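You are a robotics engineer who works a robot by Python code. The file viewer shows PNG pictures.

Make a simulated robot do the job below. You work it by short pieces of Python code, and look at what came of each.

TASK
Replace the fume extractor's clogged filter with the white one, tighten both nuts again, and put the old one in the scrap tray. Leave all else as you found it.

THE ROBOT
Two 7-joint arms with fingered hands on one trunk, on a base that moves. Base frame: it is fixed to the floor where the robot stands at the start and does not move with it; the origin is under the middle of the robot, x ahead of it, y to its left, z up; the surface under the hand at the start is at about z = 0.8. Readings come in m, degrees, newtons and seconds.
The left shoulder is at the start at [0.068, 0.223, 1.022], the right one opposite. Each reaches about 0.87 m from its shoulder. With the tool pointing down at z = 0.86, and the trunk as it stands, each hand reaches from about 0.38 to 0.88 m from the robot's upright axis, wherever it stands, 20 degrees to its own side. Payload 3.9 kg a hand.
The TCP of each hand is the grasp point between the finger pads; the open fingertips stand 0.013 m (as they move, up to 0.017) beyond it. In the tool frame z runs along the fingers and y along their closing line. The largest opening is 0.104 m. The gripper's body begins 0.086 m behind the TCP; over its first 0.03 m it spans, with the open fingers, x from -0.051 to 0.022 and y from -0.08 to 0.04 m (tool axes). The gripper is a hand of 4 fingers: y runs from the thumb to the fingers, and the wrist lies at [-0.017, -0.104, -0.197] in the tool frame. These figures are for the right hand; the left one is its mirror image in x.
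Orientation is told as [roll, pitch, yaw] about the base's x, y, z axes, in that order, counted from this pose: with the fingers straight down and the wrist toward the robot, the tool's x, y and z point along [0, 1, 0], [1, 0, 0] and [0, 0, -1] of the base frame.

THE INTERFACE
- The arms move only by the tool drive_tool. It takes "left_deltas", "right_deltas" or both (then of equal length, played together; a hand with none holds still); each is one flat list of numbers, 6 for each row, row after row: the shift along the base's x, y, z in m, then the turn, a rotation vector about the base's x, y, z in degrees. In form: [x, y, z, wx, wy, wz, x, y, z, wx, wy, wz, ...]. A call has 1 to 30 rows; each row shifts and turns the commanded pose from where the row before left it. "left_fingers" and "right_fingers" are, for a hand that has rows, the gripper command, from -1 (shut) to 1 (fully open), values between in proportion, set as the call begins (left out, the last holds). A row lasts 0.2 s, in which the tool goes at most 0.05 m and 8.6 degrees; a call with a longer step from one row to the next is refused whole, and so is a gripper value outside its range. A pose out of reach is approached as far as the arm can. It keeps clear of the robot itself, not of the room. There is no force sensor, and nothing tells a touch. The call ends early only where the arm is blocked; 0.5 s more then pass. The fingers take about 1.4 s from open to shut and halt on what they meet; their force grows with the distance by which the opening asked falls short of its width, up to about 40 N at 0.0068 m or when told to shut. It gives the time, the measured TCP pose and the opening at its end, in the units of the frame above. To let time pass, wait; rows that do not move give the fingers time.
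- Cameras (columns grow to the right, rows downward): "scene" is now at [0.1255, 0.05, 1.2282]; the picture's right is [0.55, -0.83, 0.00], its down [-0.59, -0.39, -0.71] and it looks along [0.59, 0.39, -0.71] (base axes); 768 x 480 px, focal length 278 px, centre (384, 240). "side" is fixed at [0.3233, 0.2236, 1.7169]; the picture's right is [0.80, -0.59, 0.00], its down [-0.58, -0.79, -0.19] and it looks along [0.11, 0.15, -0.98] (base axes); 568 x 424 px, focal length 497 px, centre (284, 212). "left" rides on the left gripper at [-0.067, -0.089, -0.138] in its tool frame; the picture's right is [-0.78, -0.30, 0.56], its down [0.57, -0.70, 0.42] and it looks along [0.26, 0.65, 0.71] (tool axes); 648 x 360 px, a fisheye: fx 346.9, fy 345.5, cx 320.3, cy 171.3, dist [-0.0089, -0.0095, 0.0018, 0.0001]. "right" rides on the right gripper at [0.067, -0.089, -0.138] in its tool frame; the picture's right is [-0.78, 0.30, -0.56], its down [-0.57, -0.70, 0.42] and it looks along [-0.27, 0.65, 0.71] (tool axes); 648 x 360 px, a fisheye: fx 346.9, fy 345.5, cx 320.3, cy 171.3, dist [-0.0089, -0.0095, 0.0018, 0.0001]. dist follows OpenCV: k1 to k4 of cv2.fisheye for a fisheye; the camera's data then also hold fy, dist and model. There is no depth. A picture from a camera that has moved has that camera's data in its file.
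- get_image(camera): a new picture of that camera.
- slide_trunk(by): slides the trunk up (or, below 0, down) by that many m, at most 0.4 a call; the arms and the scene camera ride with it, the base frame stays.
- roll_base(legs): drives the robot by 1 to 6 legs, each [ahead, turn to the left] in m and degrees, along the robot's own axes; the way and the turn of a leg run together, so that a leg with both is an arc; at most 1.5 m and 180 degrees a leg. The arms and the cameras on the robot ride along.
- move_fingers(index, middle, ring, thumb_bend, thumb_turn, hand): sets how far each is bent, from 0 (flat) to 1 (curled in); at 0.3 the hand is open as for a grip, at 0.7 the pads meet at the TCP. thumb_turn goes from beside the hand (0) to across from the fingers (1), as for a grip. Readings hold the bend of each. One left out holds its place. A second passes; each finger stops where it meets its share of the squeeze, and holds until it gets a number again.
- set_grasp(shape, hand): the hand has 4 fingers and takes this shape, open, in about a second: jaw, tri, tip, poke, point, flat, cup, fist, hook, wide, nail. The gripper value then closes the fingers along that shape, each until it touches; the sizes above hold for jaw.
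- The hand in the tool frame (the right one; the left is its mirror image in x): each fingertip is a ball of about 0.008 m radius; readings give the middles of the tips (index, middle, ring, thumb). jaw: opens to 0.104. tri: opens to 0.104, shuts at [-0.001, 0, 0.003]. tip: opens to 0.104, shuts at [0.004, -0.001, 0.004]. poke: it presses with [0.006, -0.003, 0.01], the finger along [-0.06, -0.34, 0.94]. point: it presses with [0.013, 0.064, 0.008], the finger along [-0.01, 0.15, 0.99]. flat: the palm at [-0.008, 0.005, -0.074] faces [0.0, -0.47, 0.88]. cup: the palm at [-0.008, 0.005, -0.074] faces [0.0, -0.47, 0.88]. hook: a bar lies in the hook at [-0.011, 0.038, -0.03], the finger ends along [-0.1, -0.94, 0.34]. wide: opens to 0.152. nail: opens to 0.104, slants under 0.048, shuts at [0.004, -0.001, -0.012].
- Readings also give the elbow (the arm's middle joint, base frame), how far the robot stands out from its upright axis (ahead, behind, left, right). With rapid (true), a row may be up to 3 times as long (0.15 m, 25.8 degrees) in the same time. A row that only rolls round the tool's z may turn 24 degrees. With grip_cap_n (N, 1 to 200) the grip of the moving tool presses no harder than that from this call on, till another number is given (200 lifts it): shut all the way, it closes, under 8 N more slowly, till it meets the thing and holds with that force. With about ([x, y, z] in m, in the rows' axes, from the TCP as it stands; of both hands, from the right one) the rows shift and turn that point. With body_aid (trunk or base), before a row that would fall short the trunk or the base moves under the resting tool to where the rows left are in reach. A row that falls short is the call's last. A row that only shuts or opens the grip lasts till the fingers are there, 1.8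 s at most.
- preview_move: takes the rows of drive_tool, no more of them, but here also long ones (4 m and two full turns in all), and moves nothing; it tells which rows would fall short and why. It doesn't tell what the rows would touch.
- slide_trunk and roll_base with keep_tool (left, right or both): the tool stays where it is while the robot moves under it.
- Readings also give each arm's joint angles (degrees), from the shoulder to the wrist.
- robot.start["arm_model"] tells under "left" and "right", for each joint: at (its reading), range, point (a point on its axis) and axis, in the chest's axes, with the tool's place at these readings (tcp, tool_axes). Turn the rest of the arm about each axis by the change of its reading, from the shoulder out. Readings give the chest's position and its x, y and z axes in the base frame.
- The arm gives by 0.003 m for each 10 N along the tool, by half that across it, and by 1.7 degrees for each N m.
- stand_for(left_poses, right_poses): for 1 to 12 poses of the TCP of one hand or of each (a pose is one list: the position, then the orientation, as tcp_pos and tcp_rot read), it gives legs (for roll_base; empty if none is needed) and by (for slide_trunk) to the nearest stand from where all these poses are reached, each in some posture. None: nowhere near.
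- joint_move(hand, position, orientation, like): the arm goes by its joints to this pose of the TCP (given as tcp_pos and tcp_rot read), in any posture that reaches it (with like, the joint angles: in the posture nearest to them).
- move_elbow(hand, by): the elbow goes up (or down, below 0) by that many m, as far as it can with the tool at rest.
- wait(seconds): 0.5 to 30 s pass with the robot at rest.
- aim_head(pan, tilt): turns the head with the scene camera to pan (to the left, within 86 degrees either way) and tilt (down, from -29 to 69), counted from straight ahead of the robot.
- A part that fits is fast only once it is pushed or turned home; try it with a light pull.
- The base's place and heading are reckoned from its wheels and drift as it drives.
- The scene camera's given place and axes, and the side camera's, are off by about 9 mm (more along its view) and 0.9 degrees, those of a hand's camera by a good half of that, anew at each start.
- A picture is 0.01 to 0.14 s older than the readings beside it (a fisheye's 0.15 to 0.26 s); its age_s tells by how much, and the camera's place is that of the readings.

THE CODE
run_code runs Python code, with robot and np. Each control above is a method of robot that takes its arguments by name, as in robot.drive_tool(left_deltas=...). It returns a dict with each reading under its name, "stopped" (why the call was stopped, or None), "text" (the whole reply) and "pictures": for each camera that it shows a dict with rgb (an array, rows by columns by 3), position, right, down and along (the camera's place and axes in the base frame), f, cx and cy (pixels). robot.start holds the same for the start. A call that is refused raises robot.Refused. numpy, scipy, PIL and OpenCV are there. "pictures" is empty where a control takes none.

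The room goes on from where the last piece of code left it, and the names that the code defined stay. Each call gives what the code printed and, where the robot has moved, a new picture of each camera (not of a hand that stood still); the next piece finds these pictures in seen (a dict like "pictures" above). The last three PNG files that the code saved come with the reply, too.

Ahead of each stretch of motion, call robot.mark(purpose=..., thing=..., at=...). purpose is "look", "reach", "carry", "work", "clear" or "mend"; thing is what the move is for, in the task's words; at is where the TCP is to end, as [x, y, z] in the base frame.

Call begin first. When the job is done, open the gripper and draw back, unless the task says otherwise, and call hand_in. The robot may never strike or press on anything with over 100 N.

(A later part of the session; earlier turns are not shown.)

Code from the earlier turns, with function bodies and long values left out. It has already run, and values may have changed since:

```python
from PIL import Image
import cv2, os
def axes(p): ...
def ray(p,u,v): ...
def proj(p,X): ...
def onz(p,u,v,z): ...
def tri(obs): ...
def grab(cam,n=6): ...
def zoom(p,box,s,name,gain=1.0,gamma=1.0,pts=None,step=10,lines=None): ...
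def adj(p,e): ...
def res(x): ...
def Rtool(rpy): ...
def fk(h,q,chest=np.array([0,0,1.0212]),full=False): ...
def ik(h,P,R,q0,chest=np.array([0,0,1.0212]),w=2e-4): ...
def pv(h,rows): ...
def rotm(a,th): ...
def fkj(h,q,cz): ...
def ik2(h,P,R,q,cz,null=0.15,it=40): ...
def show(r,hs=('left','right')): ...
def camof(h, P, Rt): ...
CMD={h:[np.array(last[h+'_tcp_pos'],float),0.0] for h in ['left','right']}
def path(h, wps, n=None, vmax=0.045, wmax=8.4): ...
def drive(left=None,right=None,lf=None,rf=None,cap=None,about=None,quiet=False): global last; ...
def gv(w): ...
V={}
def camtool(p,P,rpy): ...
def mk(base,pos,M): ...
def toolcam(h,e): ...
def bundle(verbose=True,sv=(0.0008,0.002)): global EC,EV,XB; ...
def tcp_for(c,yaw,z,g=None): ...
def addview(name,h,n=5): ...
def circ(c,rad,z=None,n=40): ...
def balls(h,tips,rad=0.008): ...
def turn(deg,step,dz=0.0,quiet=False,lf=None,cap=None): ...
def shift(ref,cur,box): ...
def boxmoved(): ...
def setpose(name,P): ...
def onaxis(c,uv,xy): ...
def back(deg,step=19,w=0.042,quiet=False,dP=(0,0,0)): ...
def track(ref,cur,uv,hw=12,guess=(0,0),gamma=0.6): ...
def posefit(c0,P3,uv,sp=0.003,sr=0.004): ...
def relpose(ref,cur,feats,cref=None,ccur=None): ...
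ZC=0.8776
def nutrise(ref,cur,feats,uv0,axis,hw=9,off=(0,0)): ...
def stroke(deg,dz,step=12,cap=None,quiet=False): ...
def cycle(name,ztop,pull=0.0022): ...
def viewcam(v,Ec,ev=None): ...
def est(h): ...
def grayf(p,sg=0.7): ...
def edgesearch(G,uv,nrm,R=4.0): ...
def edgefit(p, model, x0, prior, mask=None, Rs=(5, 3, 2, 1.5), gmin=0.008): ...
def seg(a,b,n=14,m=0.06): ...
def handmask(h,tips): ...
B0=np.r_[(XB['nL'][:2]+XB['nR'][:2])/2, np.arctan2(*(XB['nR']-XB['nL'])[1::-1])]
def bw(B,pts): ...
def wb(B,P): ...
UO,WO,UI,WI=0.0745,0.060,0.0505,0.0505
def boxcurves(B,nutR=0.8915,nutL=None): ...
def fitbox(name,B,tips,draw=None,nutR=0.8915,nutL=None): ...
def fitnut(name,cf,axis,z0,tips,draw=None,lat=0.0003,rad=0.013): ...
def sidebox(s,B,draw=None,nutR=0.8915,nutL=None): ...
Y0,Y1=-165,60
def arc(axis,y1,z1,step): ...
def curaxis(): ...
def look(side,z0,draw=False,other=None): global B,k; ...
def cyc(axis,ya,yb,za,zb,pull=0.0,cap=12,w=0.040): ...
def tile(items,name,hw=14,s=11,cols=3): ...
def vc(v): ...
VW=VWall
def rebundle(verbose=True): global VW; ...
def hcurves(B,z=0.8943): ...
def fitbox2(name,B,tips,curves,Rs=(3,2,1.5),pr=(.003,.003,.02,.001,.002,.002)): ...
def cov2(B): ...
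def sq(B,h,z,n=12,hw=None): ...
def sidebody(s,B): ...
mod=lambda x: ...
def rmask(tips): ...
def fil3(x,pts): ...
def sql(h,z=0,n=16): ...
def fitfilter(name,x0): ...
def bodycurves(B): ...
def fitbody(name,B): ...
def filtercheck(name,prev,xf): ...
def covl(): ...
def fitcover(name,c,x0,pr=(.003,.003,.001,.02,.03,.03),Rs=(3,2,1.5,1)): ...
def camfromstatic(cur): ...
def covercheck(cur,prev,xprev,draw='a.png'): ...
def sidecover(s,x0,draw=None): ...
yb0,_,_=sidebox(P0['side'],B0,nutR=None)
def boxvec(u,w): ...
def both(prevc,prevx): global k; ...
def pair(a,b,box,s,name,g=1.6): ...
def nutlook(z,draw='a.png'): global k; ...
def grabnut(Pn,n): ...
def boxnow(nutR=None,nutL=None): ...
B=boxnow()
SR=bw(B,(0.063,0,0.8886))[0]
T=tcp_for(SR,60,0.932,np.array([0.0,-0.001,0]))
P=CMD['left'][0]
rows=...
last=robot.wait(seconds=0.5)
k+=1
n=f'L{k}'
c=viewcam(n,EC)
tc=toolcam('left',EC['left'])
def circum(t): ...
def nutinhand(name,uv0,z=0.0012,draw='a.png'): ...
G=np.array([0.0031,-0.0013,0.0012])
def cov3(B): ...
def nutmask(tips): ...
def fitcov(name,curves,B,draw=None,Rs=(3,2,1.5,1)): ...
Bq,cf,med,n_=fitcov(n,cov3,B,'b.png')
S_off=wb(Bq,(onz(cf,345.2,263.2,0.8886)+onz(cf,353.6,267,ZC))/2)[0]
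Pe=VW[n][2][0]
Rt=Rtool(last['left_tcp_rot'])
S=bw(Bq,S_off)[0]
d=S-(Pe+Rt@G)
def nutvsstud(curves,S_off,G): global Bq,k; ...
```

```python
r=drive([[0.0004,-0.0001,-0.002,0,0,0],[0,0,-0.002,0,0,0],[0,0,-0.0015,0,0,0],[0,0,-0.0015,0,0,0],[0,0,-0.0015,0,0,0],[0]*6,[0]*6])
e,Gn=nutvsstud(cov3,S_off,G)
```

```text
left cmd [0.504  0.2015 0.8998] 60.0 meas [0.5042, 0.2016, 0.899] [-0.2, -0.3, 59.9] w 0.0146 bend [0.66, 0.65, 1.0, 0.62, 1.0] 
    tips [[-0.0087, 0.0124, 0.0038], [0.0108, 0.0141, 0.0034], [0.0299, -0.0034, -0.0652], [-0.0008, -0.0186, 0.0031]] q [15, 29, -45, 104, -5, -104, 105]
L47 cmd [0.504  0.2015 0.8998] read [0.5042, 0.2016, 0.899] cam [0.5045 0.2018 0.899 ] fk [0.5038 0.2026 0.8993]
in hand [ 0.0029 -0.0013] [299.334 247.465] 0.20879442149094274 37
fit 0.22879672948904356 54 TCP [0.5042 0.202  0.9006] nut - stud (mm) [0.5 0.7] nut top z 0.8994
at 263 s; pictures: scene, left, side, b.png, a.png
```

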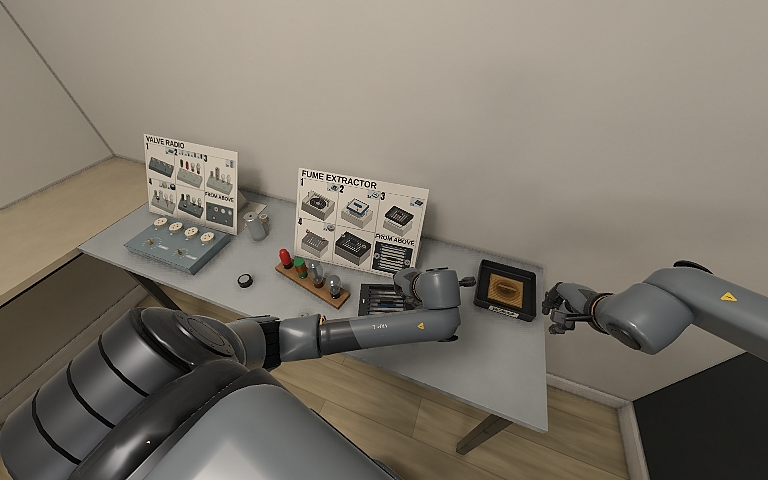

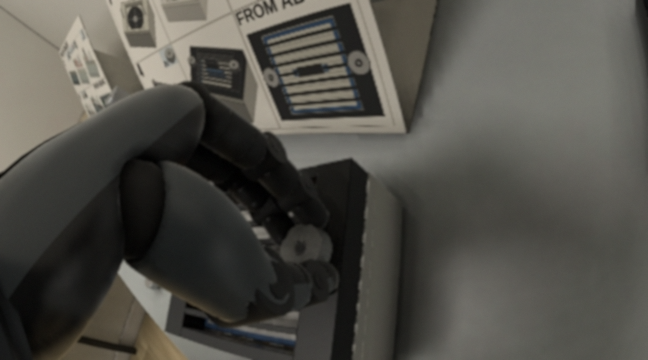

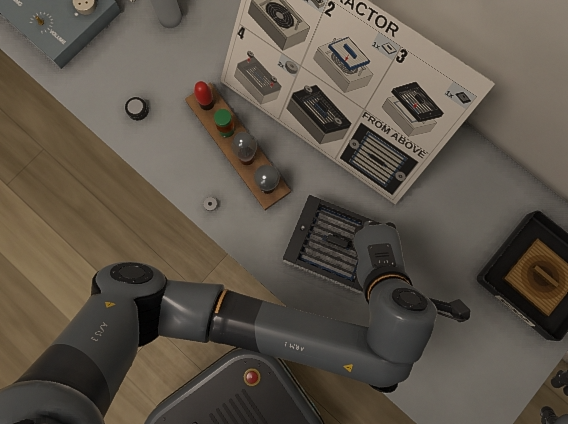

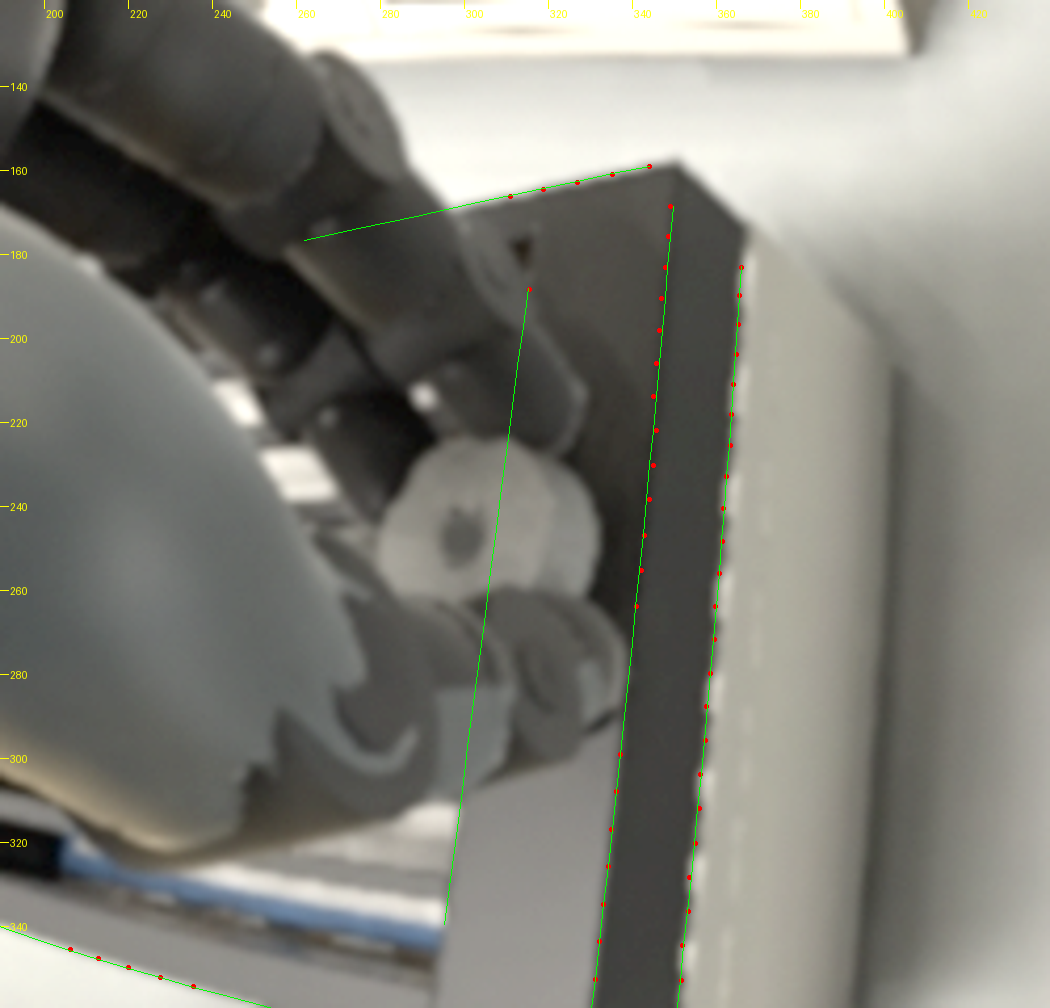

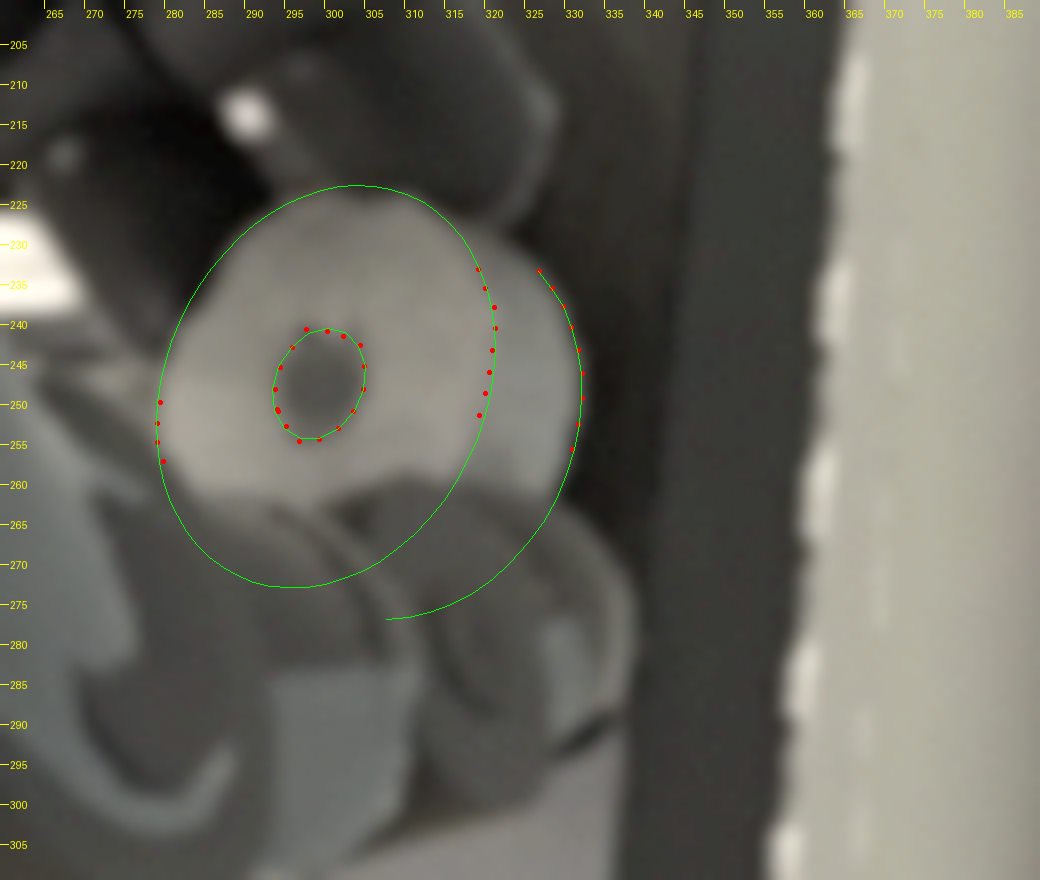

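```python
robot.mark(purpose='work',thing='right nut',at=[SR[0],SR[1],0.893])
r=drive([[-0.0002,-0.0003,-0.0022,0,0,0],[0,0,-0.0022,0,0,0],[0]*6])
e,Gn=nutvsstud(cov3,S_off,G)
GC=np.r_[G[:2],0]; ax=0.5*(curaxis()+SR[:2]); print(curaxis(),SR)
r=drive(np.r_[arc(ax,Y0,CMD['left'][0][2]-0.0007,9.5),np.zeros((1,6))])
a_,z=look(1,0.8945,draw=True)
```

```text
left cmd [0.5038 0.2012 0.8954] 60.0 meas [0.5034, 0.2016, 0.8956] [-0.2, -0.3, 59.9] w 0.0146 bend [0.66, 0.65, 1.0, 0.62, 1.0] 
    tips [[-0.0087, 0.0124, 0.0038], [0.0108, 0.0141, 0.0034], [0.0299, -0.0034, -0.0652], [-0.0008, -0.0186, 0.0031]] q [15, 30, -46, 104, -4, -104, 106]
L48 cmd [0.5038 0.2012 0.8954] read [0.5034, 0.2016, 0.8956] cam [0.5046 0.2007 0.8963] fk [0.5033 0.2018 0.8963]
in hand [ 0.003  -0.0017] [299.3461 248.0922] 0.3362405031091087 38
fit 0.18246114634149285 49 TCP [0.5038 0.2014 0.8973] nut - stud (mm) [0.  0.6] nut top z 0.896
[0.5004 0.2017] [0.5007 0.2012 0.8886]
left cmd [0.4985 0.2041 0.8947] -165.0 meas [0.4985, 0.2045, 0.8954] [0.1, 0.0, -165.4] w 0.0154 bend [0.65, 0.65, 1.0, 0.62, 1.0] 
    tips [[-0.0075, 0.0139, 0.0034], [0.0108, 0.0141, 0.0034], [0.0299, -0.0034, -0.0652], [-0.0008, -0.0186, 0.0031]] q [58, 46, -72, 77, 106, -94, -126]
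L49 yaw -165.0 hand-cmd [ 0.6 -0.2  0.8] axis [0.4985 0.2018] ang -59.6 fit 0.25/65 nut z 0.8939 (0.67/11) px [299.6 243.7] w 0.0154
at 269 s; pictures: scene, left, side, a.png, b.png
```

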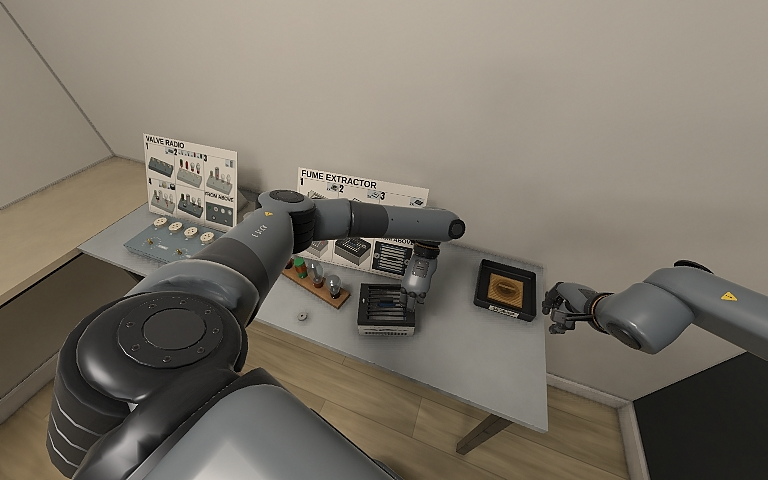

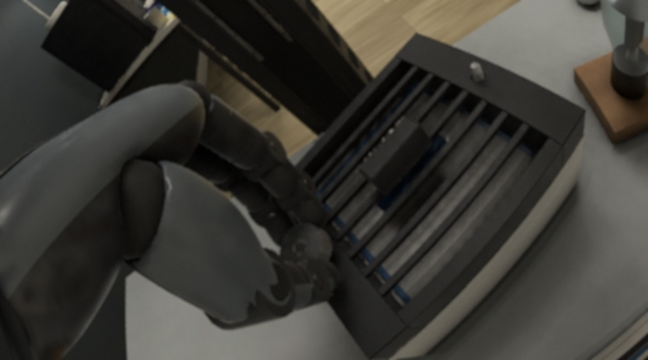

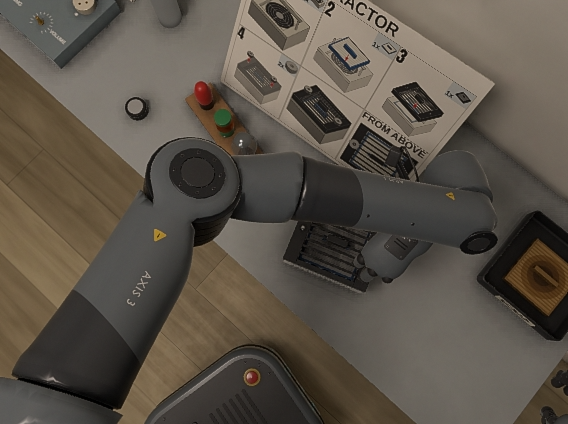

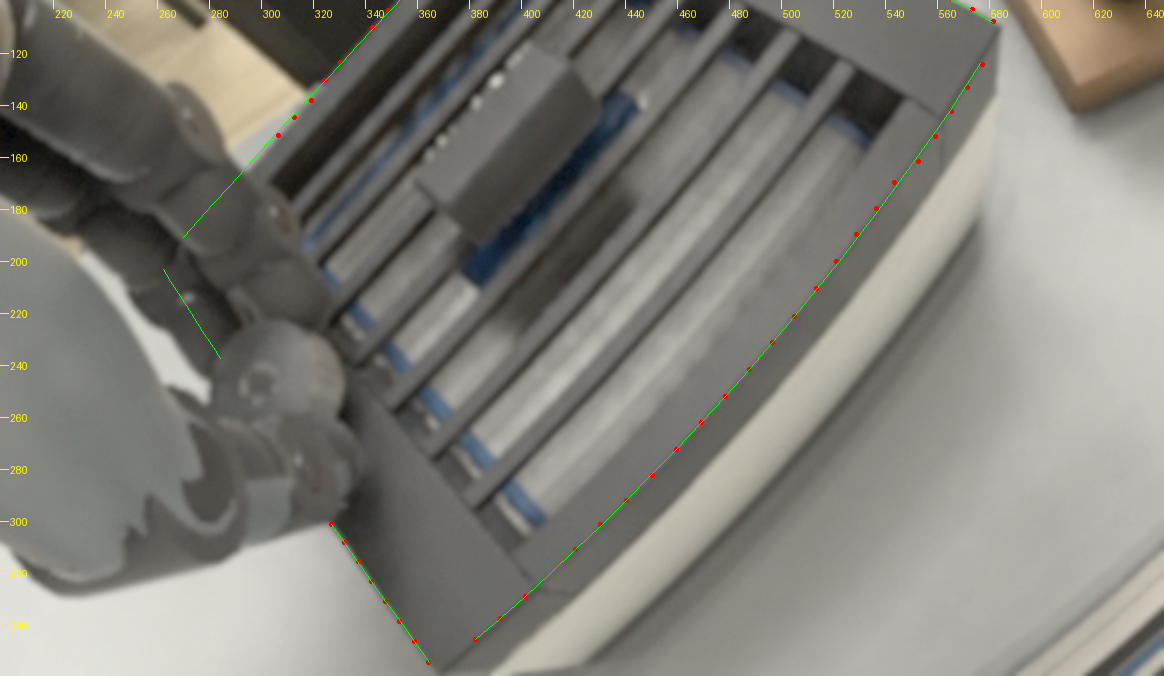

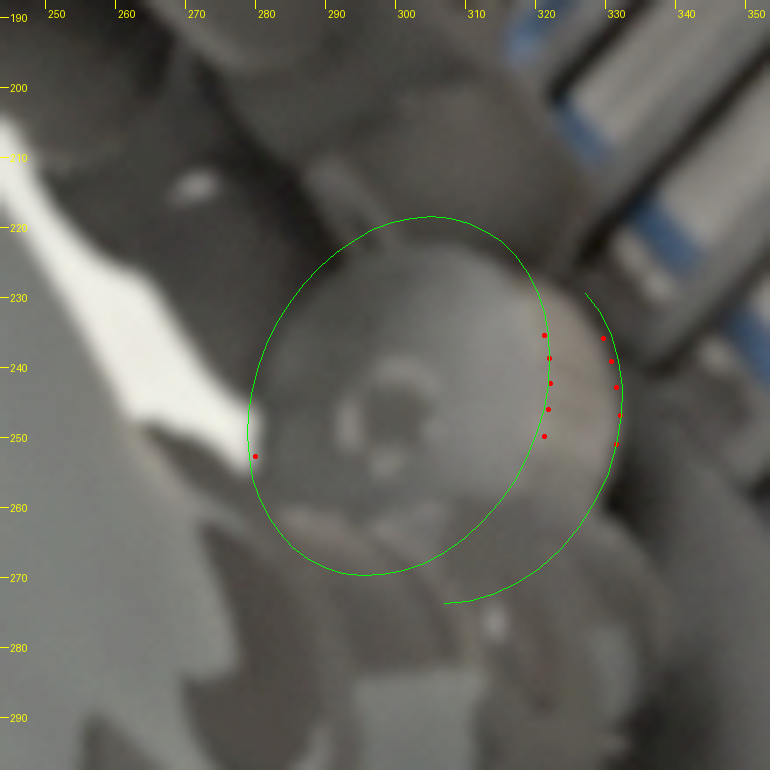

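```python
def look2(side,other=None,draw=False):
    global k,B
    k+=1; n=f'L{k}'; p=grab('left',4); V[n]=p; Pe=est('left'); VW[n]=('left',p,(Pe,last['left_tcp_rot']))
    B,cf,med,m_=fitbox(n,B,last['left_fingertips'],draw='a.png' if draw else None,nutR=other if side<0 else None,nutL=other if side>0 else None)
    ax=bw(B,(side*0.063,0,0))[0]; g=circum(last['left_fingertips'])
    axh=(Pe+Rtool(last['left_tcp_rot'])@np.r_[g,0])[:2]
    print(n,'yaw cmd %.1f read %.1f'%(CMD['left'][1],last['left_tcp_rot'][2]),'hand-cmd',(1000*(Pe-CMD['left'][0])).round(1),'z %.4f'%Pe[2],'axis cover',ax[:2],'tips',axh,'g',g,'ang %.1f'%np.degrees(B[2]),'fit %.2f/%d'%(med,m_),'w',last['left_gripper_width'])
    return ax[:2],axh,n
def cyc2(axis,ya,yb,za,zb,cap=12,step=11.3,w=0.040):
    r=drive(np.r_[np.zeros((1,6)),arc(axis,ya,za,19)],lf=gv(w),quiet=True)
    if r['stopped']: return r
    return drive(np.r_[np.zeros((1,6)),arc(axis,yb,zb,step),np.zeros((1,6))],lf=-1,cap=cap,quiet=True)
ax=curaxis()*0.5+0.5*(a_[:2]+boxvec(0.0006,0.0005))
GC=np.array([0.0008,0.0012,0]); names=[]
for i in range(1,6):
    z0=max(0.8965-0.0005*i,0.8935)
    r=cyc2(ax,Y1,Y0,z0,z0-0.001)
    if r['stopped']: break
    a1,a2,n=look2(1,draw=(i==5)); names.append(n); ax=0.4*ax+0.3*a1+0.3*a2
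def sheet(names,name,box=(265,205,345,285),s=5,cols=3):
    ims=[]
    for n in names:
        zoom(V[n],box,s,'_1.png',2.2,0.8); ims.append(np.array(Image.open('_1.png')))
    os.remove('_1.png')
    while len(ims)%cols: ims.append(np.zeros_like(ims[0]))
    Image.fromarray(np.vstack([np.hstack(ims[i:i+cols]) for i in range(0,len(ims),cols)])).save(name)
sheet(['L23']+names,'b.png')
```

```text
L50 yaw cmd -165.0 read -165.4 hand-cmd [0.3 0.1 0.3] z 0.8953 axis cover [0.4994 0.2013] tips [0.5014 0.2019] g [ 0.0008 -0.    ] ang -62.6 fit 0.25/65 w 0.0153
L51 yaw cmd -165.0 read -165.3 hand-cmd [0.1 0.1 0.9] z 0.8954 axis cover [0.5085 0.211 ] tips [0.502  0.2022] g [ 0.0007 -0.0006] ang -57.5 fit 0.54/63 w 0.0161
L52 yaw cmd -165.0 read -165.5 hand-cmd [-0.2 -1.   0.7] z 0.8947 axis cover [0.5082 0.2032] tips [0.5061 0.2047] g [ 0.0005 -0.002 ] ang -57.1 fit 0.27/64 w 0.0153
L53 yaw cmd -165.0 read -165.2 hand-cmd [-1.9  3.2  2.3] z 0.8958 axis cover [0.5038 0.2038] tips [0.506 0.203] g [0.0057 0.0001] ang -59.0 fit 0.23/65 w 0.0177
L54 yaw cmd -165.0 read -165.4 hand-cmd [2.1 1.1 2.5] z 0.8955 axis cover [0.5051 0.2041] tips [0.5068 0.2049] g [0.0006 0.0017] ang -58.2 fit 0.22/64 w 0.0192
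at 319 s; pictures: scene, left, side, a.png, b.png
```

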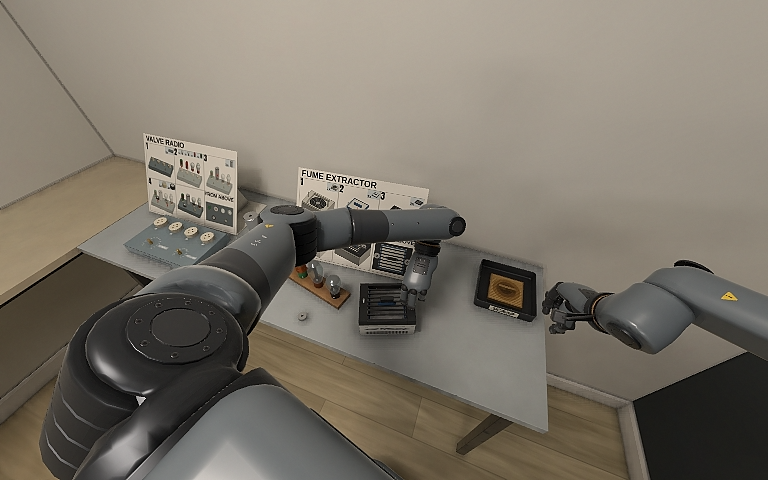

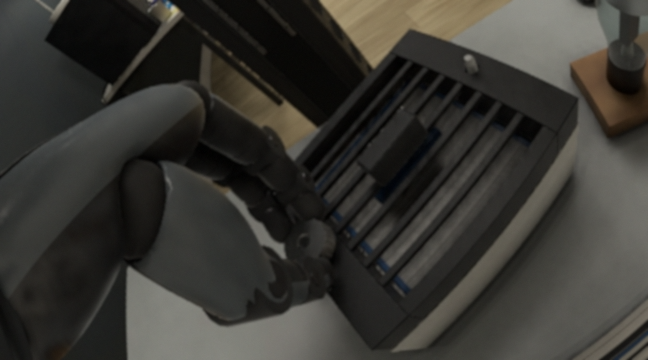

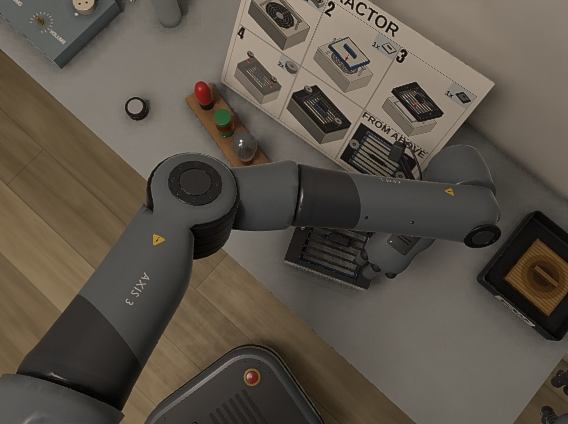

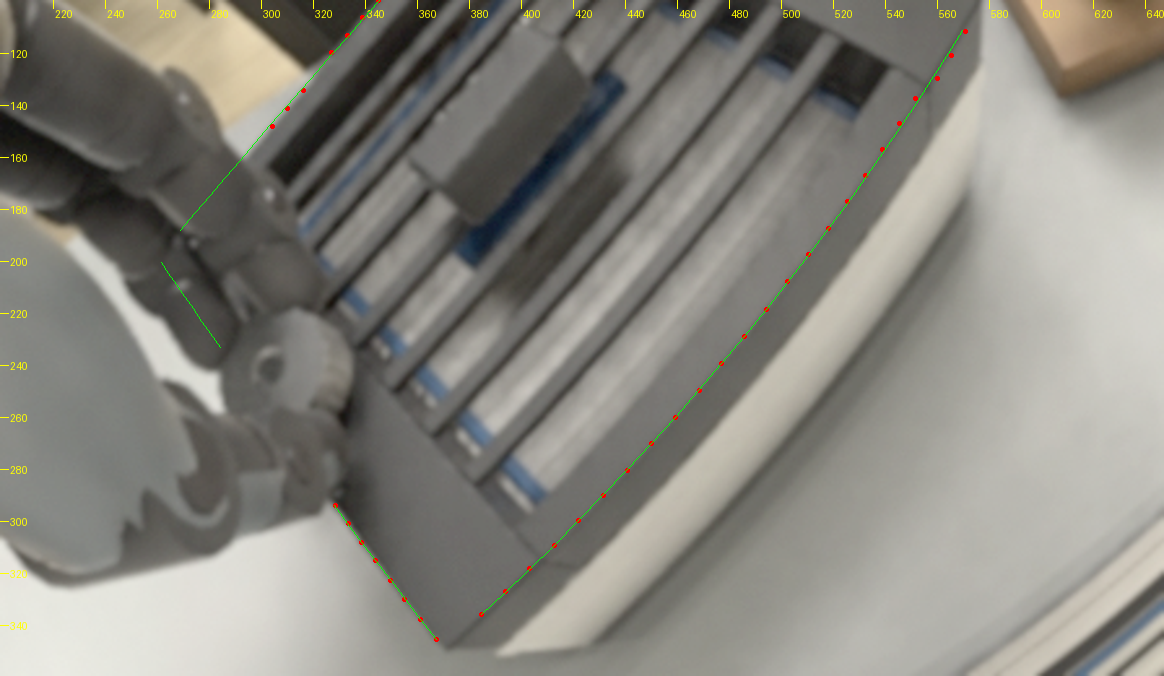

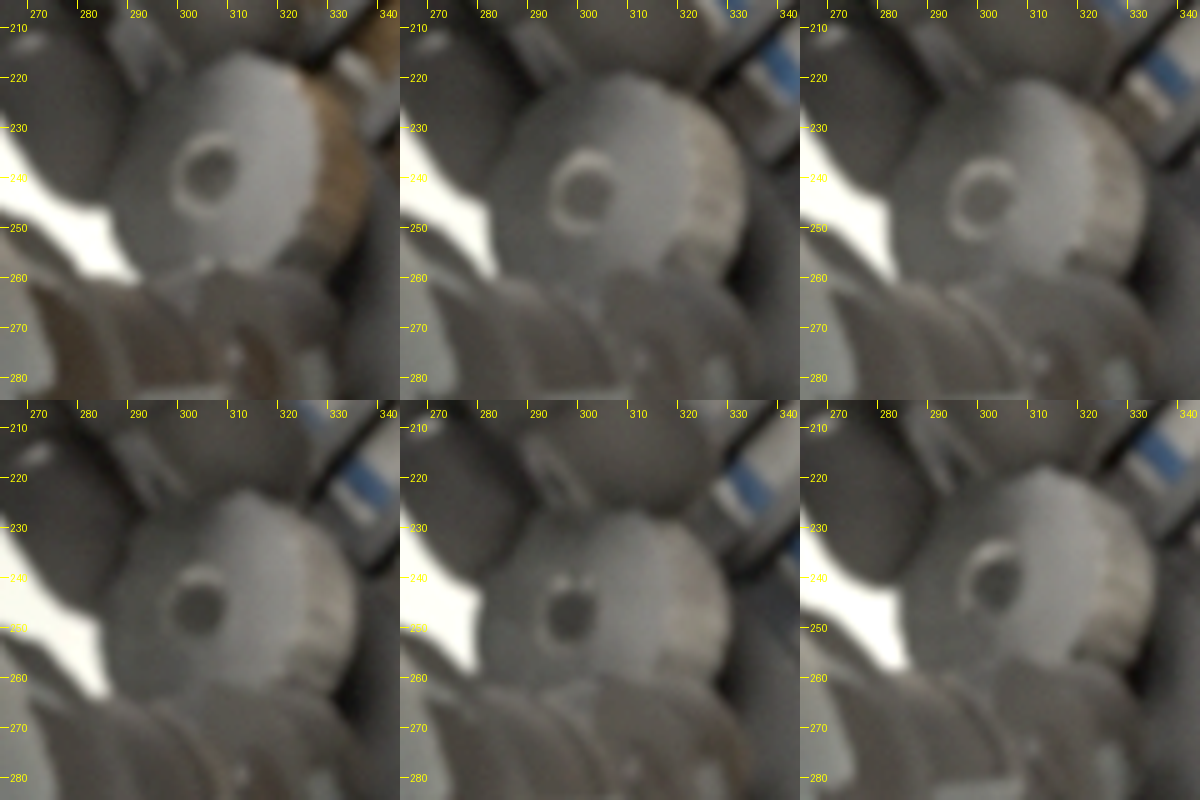

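```python
r=drive(np.zeros((3,6)),lf=gv(0.040))
k+=1; n=f'L{k}'; addview(n,'left',8); setpose(n,est('left')); nO=n
def covA(B):
    return [bw(B,l) for l in [seg((-UO,-WO,ZC),(0.04,-WO,ZC),20),seg((-UO,-WO,ZC),(-UO,WO,ZC),20),seg((UO,0.025,ZC),(UO,WO,ZC),8),seg((-UO,WO,0.8573),(UO,WO,0.8573),24),seg((0.0518,0.02,ZC),(0.0518,0.05,ZC),6),seg((-0.05,-0.0515,ZC),(0.03,-0.0515,ZC),12)]]
def measure(name,B,side,curves,tips,z0,draw=False):
    c0=viewcam(name,EC); M=handmask('left',tips)
    cam=lambda x:adj(c0,np.r_[0,0,x[3],x[4],x[5],0]); mod=lambda x:[proj(cam(x),l) for l in curves(x[:3])]
    x,med,n_,tg=edgefit(V[name],mod,np.r_[B,0,0,0],np.array([.003,.003,.02,.0006,.001,.001]),M,Rs=(3,2,1.5,1)); cf=cam(x); Bq=x[:3]
    ax=bw(Bq,(side*0.063,0,0))[0]
    xn,md,nn=fitnut(name,cf,ax,z0,tips,draw='b.png' if draw else None,lat=0.002,rad=0.0127); uv=proj(cf,xn); P,lat=onaxis(cf,uv,ax)
    if draw: zoom(V[name],(200,20,648,360),2.6,'a.png',1.8,0.6,lines=mod(x),pts=tg,step=20)
    print(name,'box',Bq[:2],'%.1f'%np.degrees(Bq[2]),'fit %.2f/%d'%(med,n_),'camdz %.4f'%x[3],'axis',ax[:2],'nut px',uv.round(1),'%.2f/%d'%(md,nn),'z %.4f lat %.1f'%(P[2],lat*1000))
    return Bq,P[2],uv,cf
tipsO=[[-0.0093,0.0298,0.0034],[0.0114,0.0302,0.004],[0.0301,-0.0072,-0.054],[0.0003,-0.0315,0.0027]]
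measure('L22',np.array([0.469,0.2547,-1.0177]),1,covA,tipsO,0.8915)
B,z,uv,cf=measure(n,B,1,covA,last['left_fingertips'],0.893,True)
```

```text
left cmd [0.5061 0.2048 0.893 ] -165.0 meas [0.5065, 0.2044, 0.896] [0.1, -0.2, -165.5] w 0.0404 bend [0.54, 0.55, 0.95, 0.54, 1.0] 
    tips [[-0.0095, 0.0279, 0.0041], [0.011, 0.0282, 0.0038], [0.0304, -0.0067, -0.0539], [0.0009, -0.0276, 0.002]] q [53, 42, -63, 74, 99, -100, -126]
L55 cmd [0.5061 0.2048 0.893 ] read [0.5065, 0.2044, 0.896] cam [0.5066 0.2052 0.8949] fk [0.5082 0.2061 0.896 ]
L22 box [0.4694 0.2553] -58.1 fit 0.14/88 camdz -0.0000 axis [0.5027 0.2017] nut px [314.7 246.9] 0.29/64 z 0.8909 lat 0.5
L55 box [0.4708 0.2571] -56.0 fit 0.10/86 camdz -0.0006 axis [0.5061 0.2049] nut px [306.1 241.4] 0.30/61 z 0.8911 lat 0.3
at 321 s; pictures: scene, left, side, b.png, a.png
```

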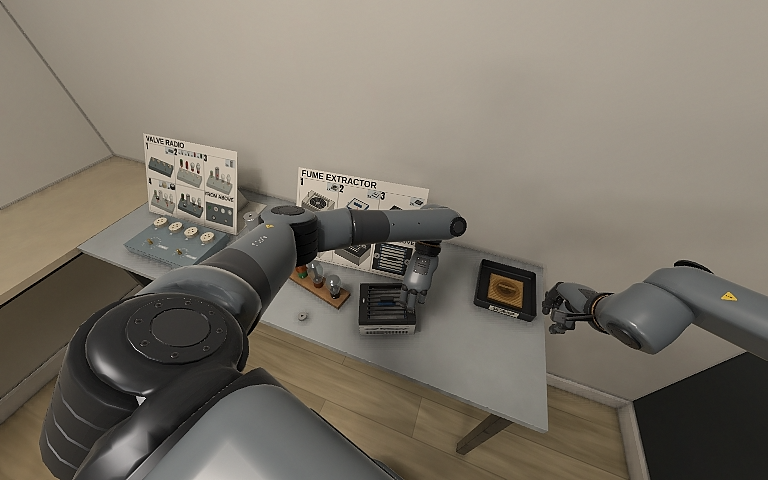

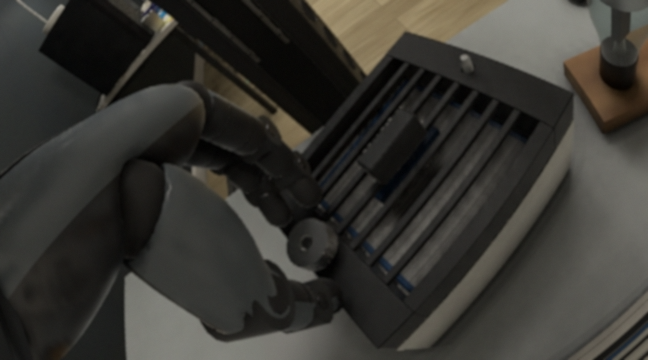

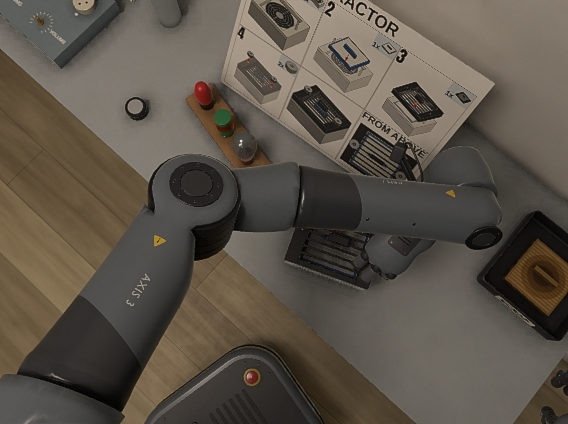

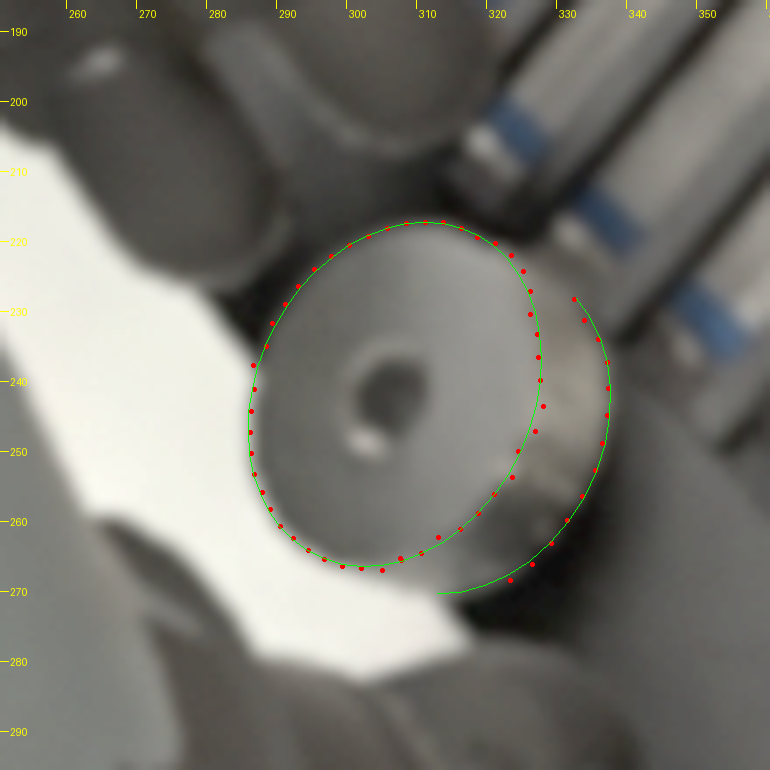

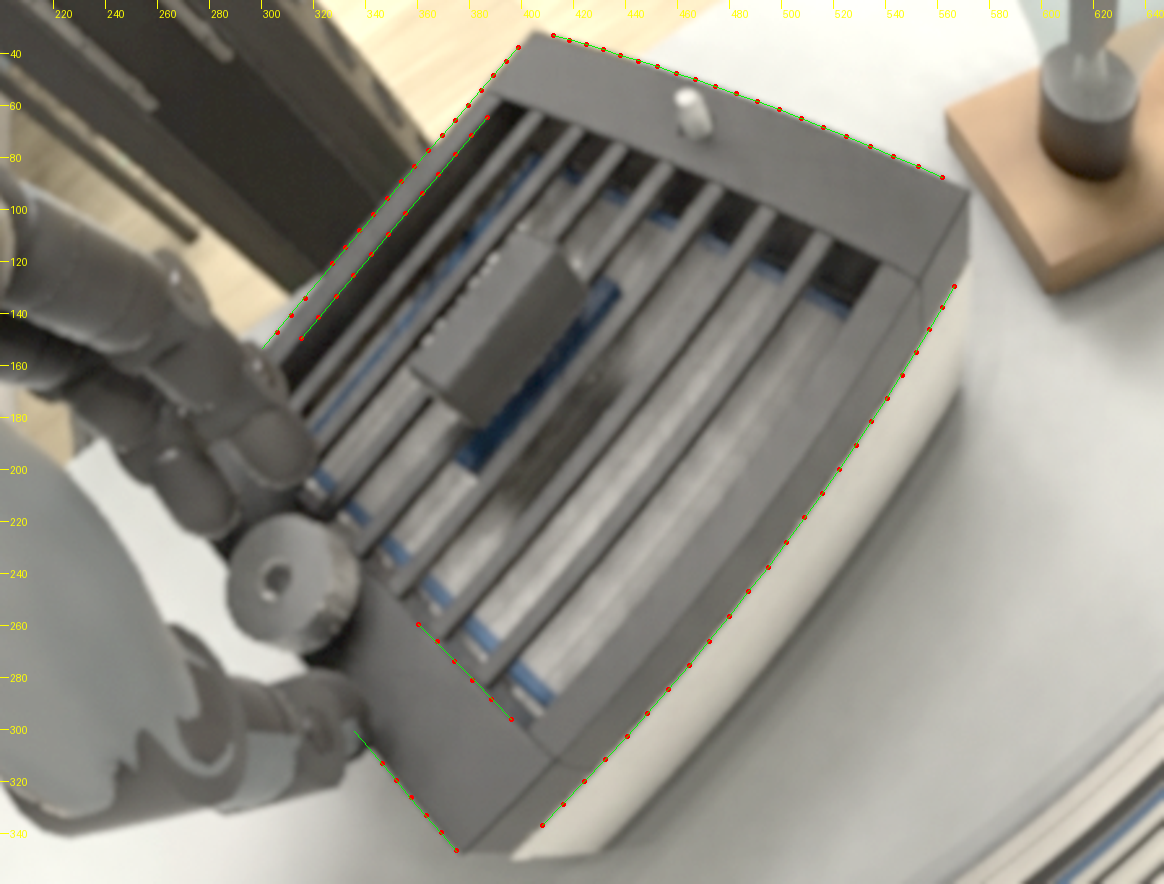

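```python
from PIL import Image
for c in ['scene','side','left']:
    p=grab(c,4); V['now_'+c]=p
    im=Image.fromarray(np.clip(np.array(p['rgb']),0,255).astype(np.uint8)); im=im.resize((im.width*2,im.height*2),Image.BICUBIC); im.save(c+'.png')
print({k_:v for k_,v in last.items() if k_ not in('pictures','text')})
```

```text
{'stopped': None, 'time_s': 321.1, 'left_tcp_pos': [0.5065, 0.2044, 0.896], 'left_tcp_rot': [0.1, -0.2, -165.5], 'left_gripper_width': 0.0404, 'left_shape': 'tri', 'left_bend': [0.54, 0.55, 0.95, 0.54, 1.0], 'left_fingertips': [[-0.0095, 0.0279, 0.0041], [0.011, 0.0282, 0.0038], [0.0304, -0.0067, -0.0539], [0.0009, -0.0276, 0.002]], 'left_joint angles': [52.7, 42.3, -62.8, 74.1, 98.6, -100.0, -126.5], 'left_elbow': [0.3129, 0.3601, 1.204], 'right_tcp_pos': [0.5595, -0.1016, 1.0019], 'right_tcp_rot': [0.0, 0.1, 18.2], 'right_gripper_width': 0.0259, 'right_shape': 'tri', 'right_bend': [0.6, 0.6, 0.95, 0.6, 1.0], 'right_fingertips': [[0.0094, 0.0204, 0.0043], [-0.0118, 0.0204, 0.0042], [-0.0299, -0.0071, -0.0541], [0.0008, -0.0229, 0.0041]], 'right_joint angles': [77.1, 64.1, -88.1, 103.0, -121.2, 43.5, -126.4], 'right_elbow': [0.3035, -0.4161, 1.3402], "left joints allow a turn about the tool's z of": [70.0, -260.0], 'trunk travel left (down, up)': [-0.77, 0.17], 'robot x, y, heading': [0.0009, -0.0025, 0.2], 'stands out': [0.672, 0.235, 0.434, 0.491], 'chest position': [0.0009, -0.0, 1.3165], 'chest axes': [[1.0, 0.0, -0.0002], [0.0, 1.0, 0.0], [0.0002, 0.0, 1.0]], 'head pan, tilt': [33.5, 45.1]}
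at 321 s; pictures: scene.png, side.png, left.png
```

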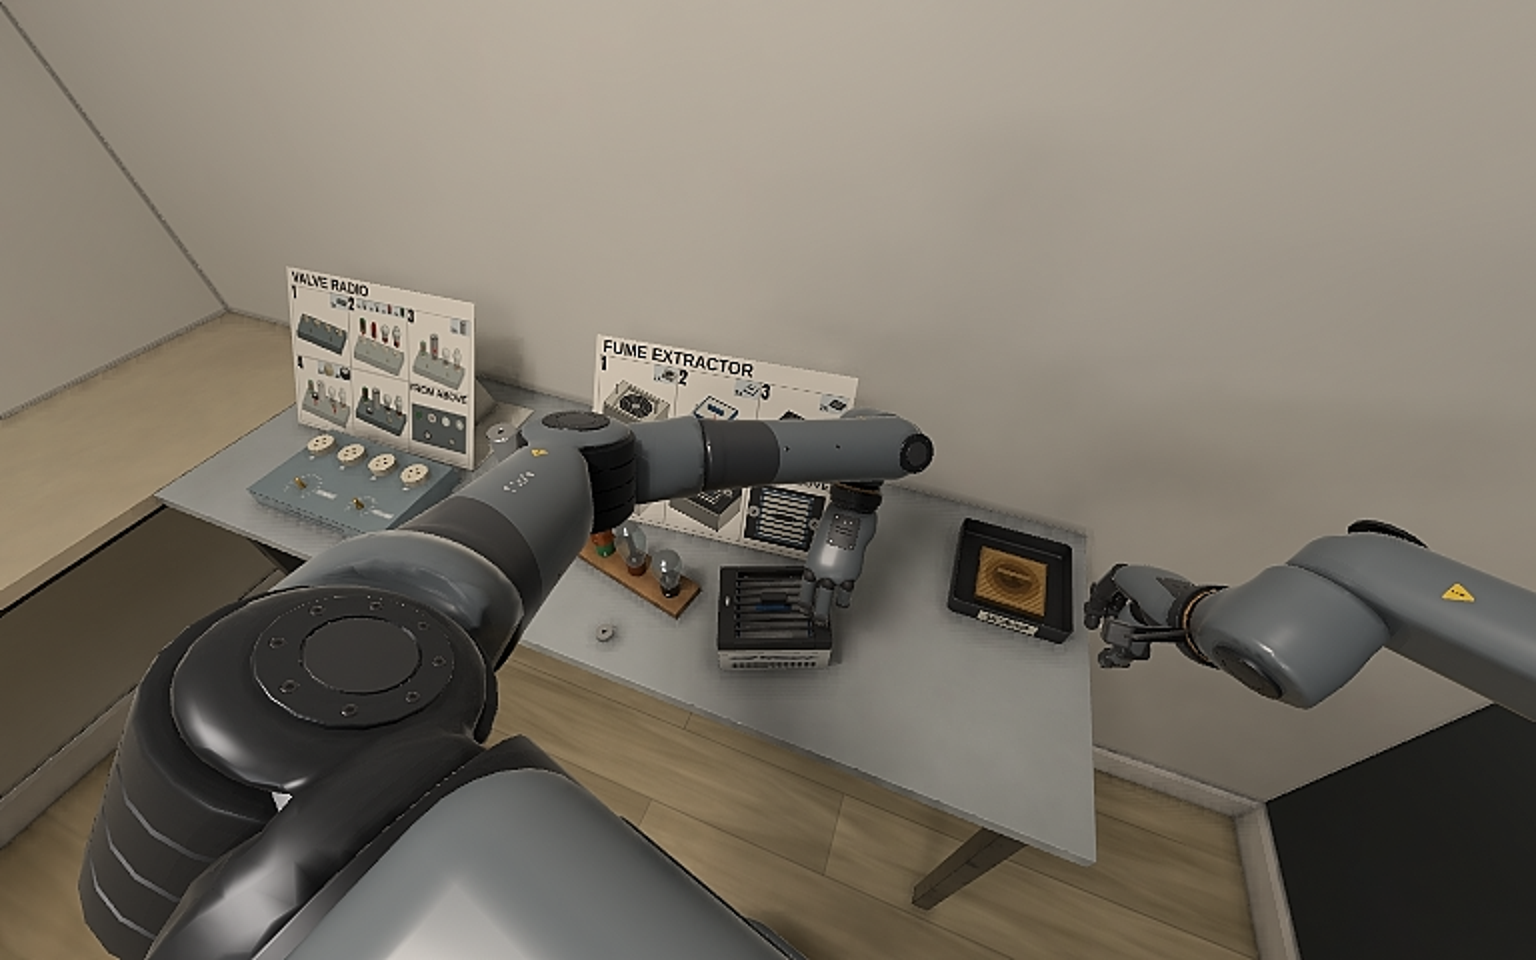

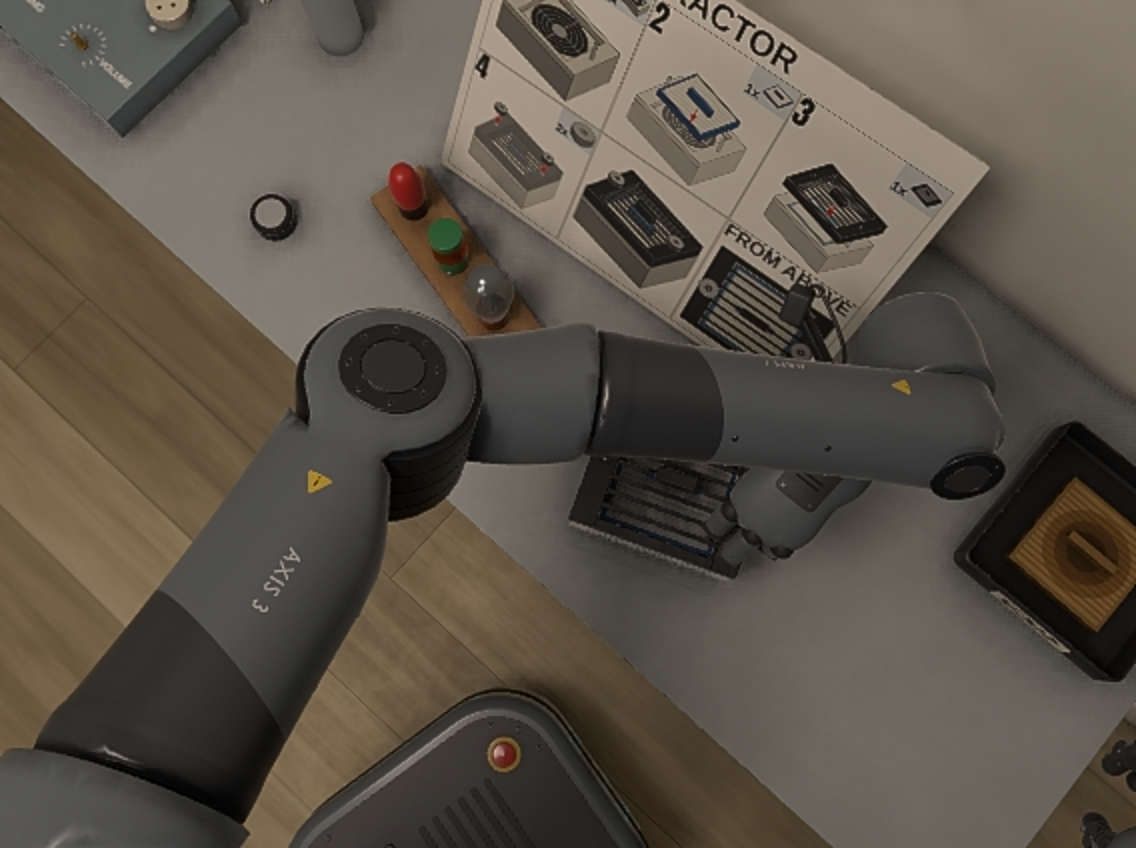

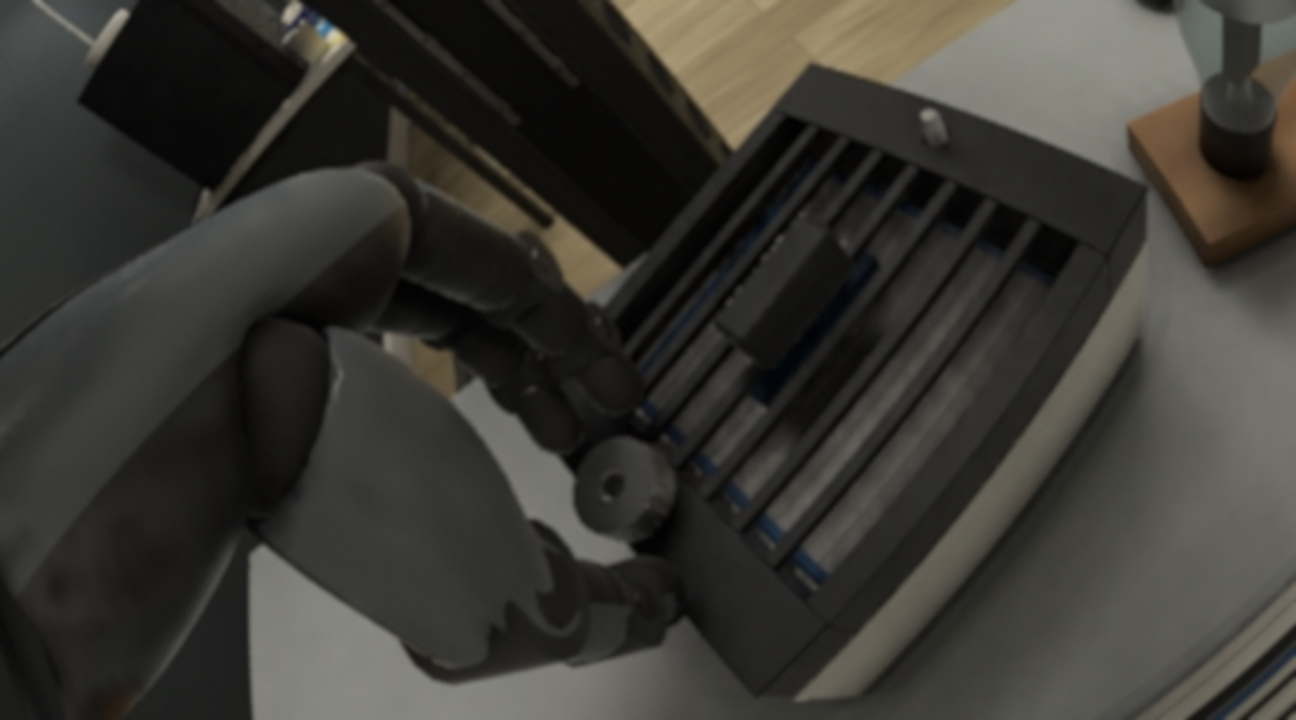

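```python
robot.mark(purpose='work',thing='right nut',at=[0.506,0.205,0.893])
CMD['left'][0]=est('left'); print(CMD['left'])
axR=np.array([0.5061,0.2049])
r=drive(np.r_[arc(axR,60,0.8932,19)],lf=gv(0.040))
def yawread():
    p=robot.get_image(camera='left')['pictures']['left']
    Rt=axes(p)@axes(tc).T if False else None
    Rf=fk('left',last['left_joint angles'],np.array(last['chest position']))[1]
    return last['left_tcp_rot'][2],Rf
print(yawread())
print(est('left'))
k+=1; n=f'L{k}'; addview(n,'left',6); setpose(n,est('left'))
Bq,cf,med,n_=fitcov(n,cov3,B,'a.png'); print(Bq,np.degrees(Bq[2]),med,n_,'axis',bw(Bq,(0.063,0,0))[0],'cur',curaxis())
```

```text
[array([0.5071, 0.2052, 0.8957]), np.float64(-165.0)]
left cmd [0.5062 0.2035 0.8932] 60.0 meas [0.5065, 0.2031, 0.8929] [0.1, 0.1, 59.4] w 0.0404 bend [0.54, 0.55, 0.95, 0.54, 1.0] 
    tips [[-0.0095, 0.0279, 0.0041], [0.011, 0.0282, 0.0038], [0.0304, -0.0067, -0.0539], [0.0, -0.028, 0.0032]] q [8, 17, -35, 100, -18, -100, 93]
(59.4, array([[-0.8611,  0.5084, -0.0006],
       [ 0.5084,  0.8611, -0.0005],
       [ 0.0003, -0.0007, -1.    ]]))
[0.5059 0.2031 0.8924]
L56 cmd [0.5062 0.2035 0.8932] read [0.5065, 0.2031, 0.8929] cam [0.5056 0.2026 0.8924] fk [0.5055 0.2036 0.8921]
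[ 0.4691  0.2579 -0.987 ] -56.54861029317574 0.20407068656097085 48 axis [0.5038 0.2053 0.    ] cur [0.5061 0.2049]
at 324 s; pictures: scene, left, side, a.png
```

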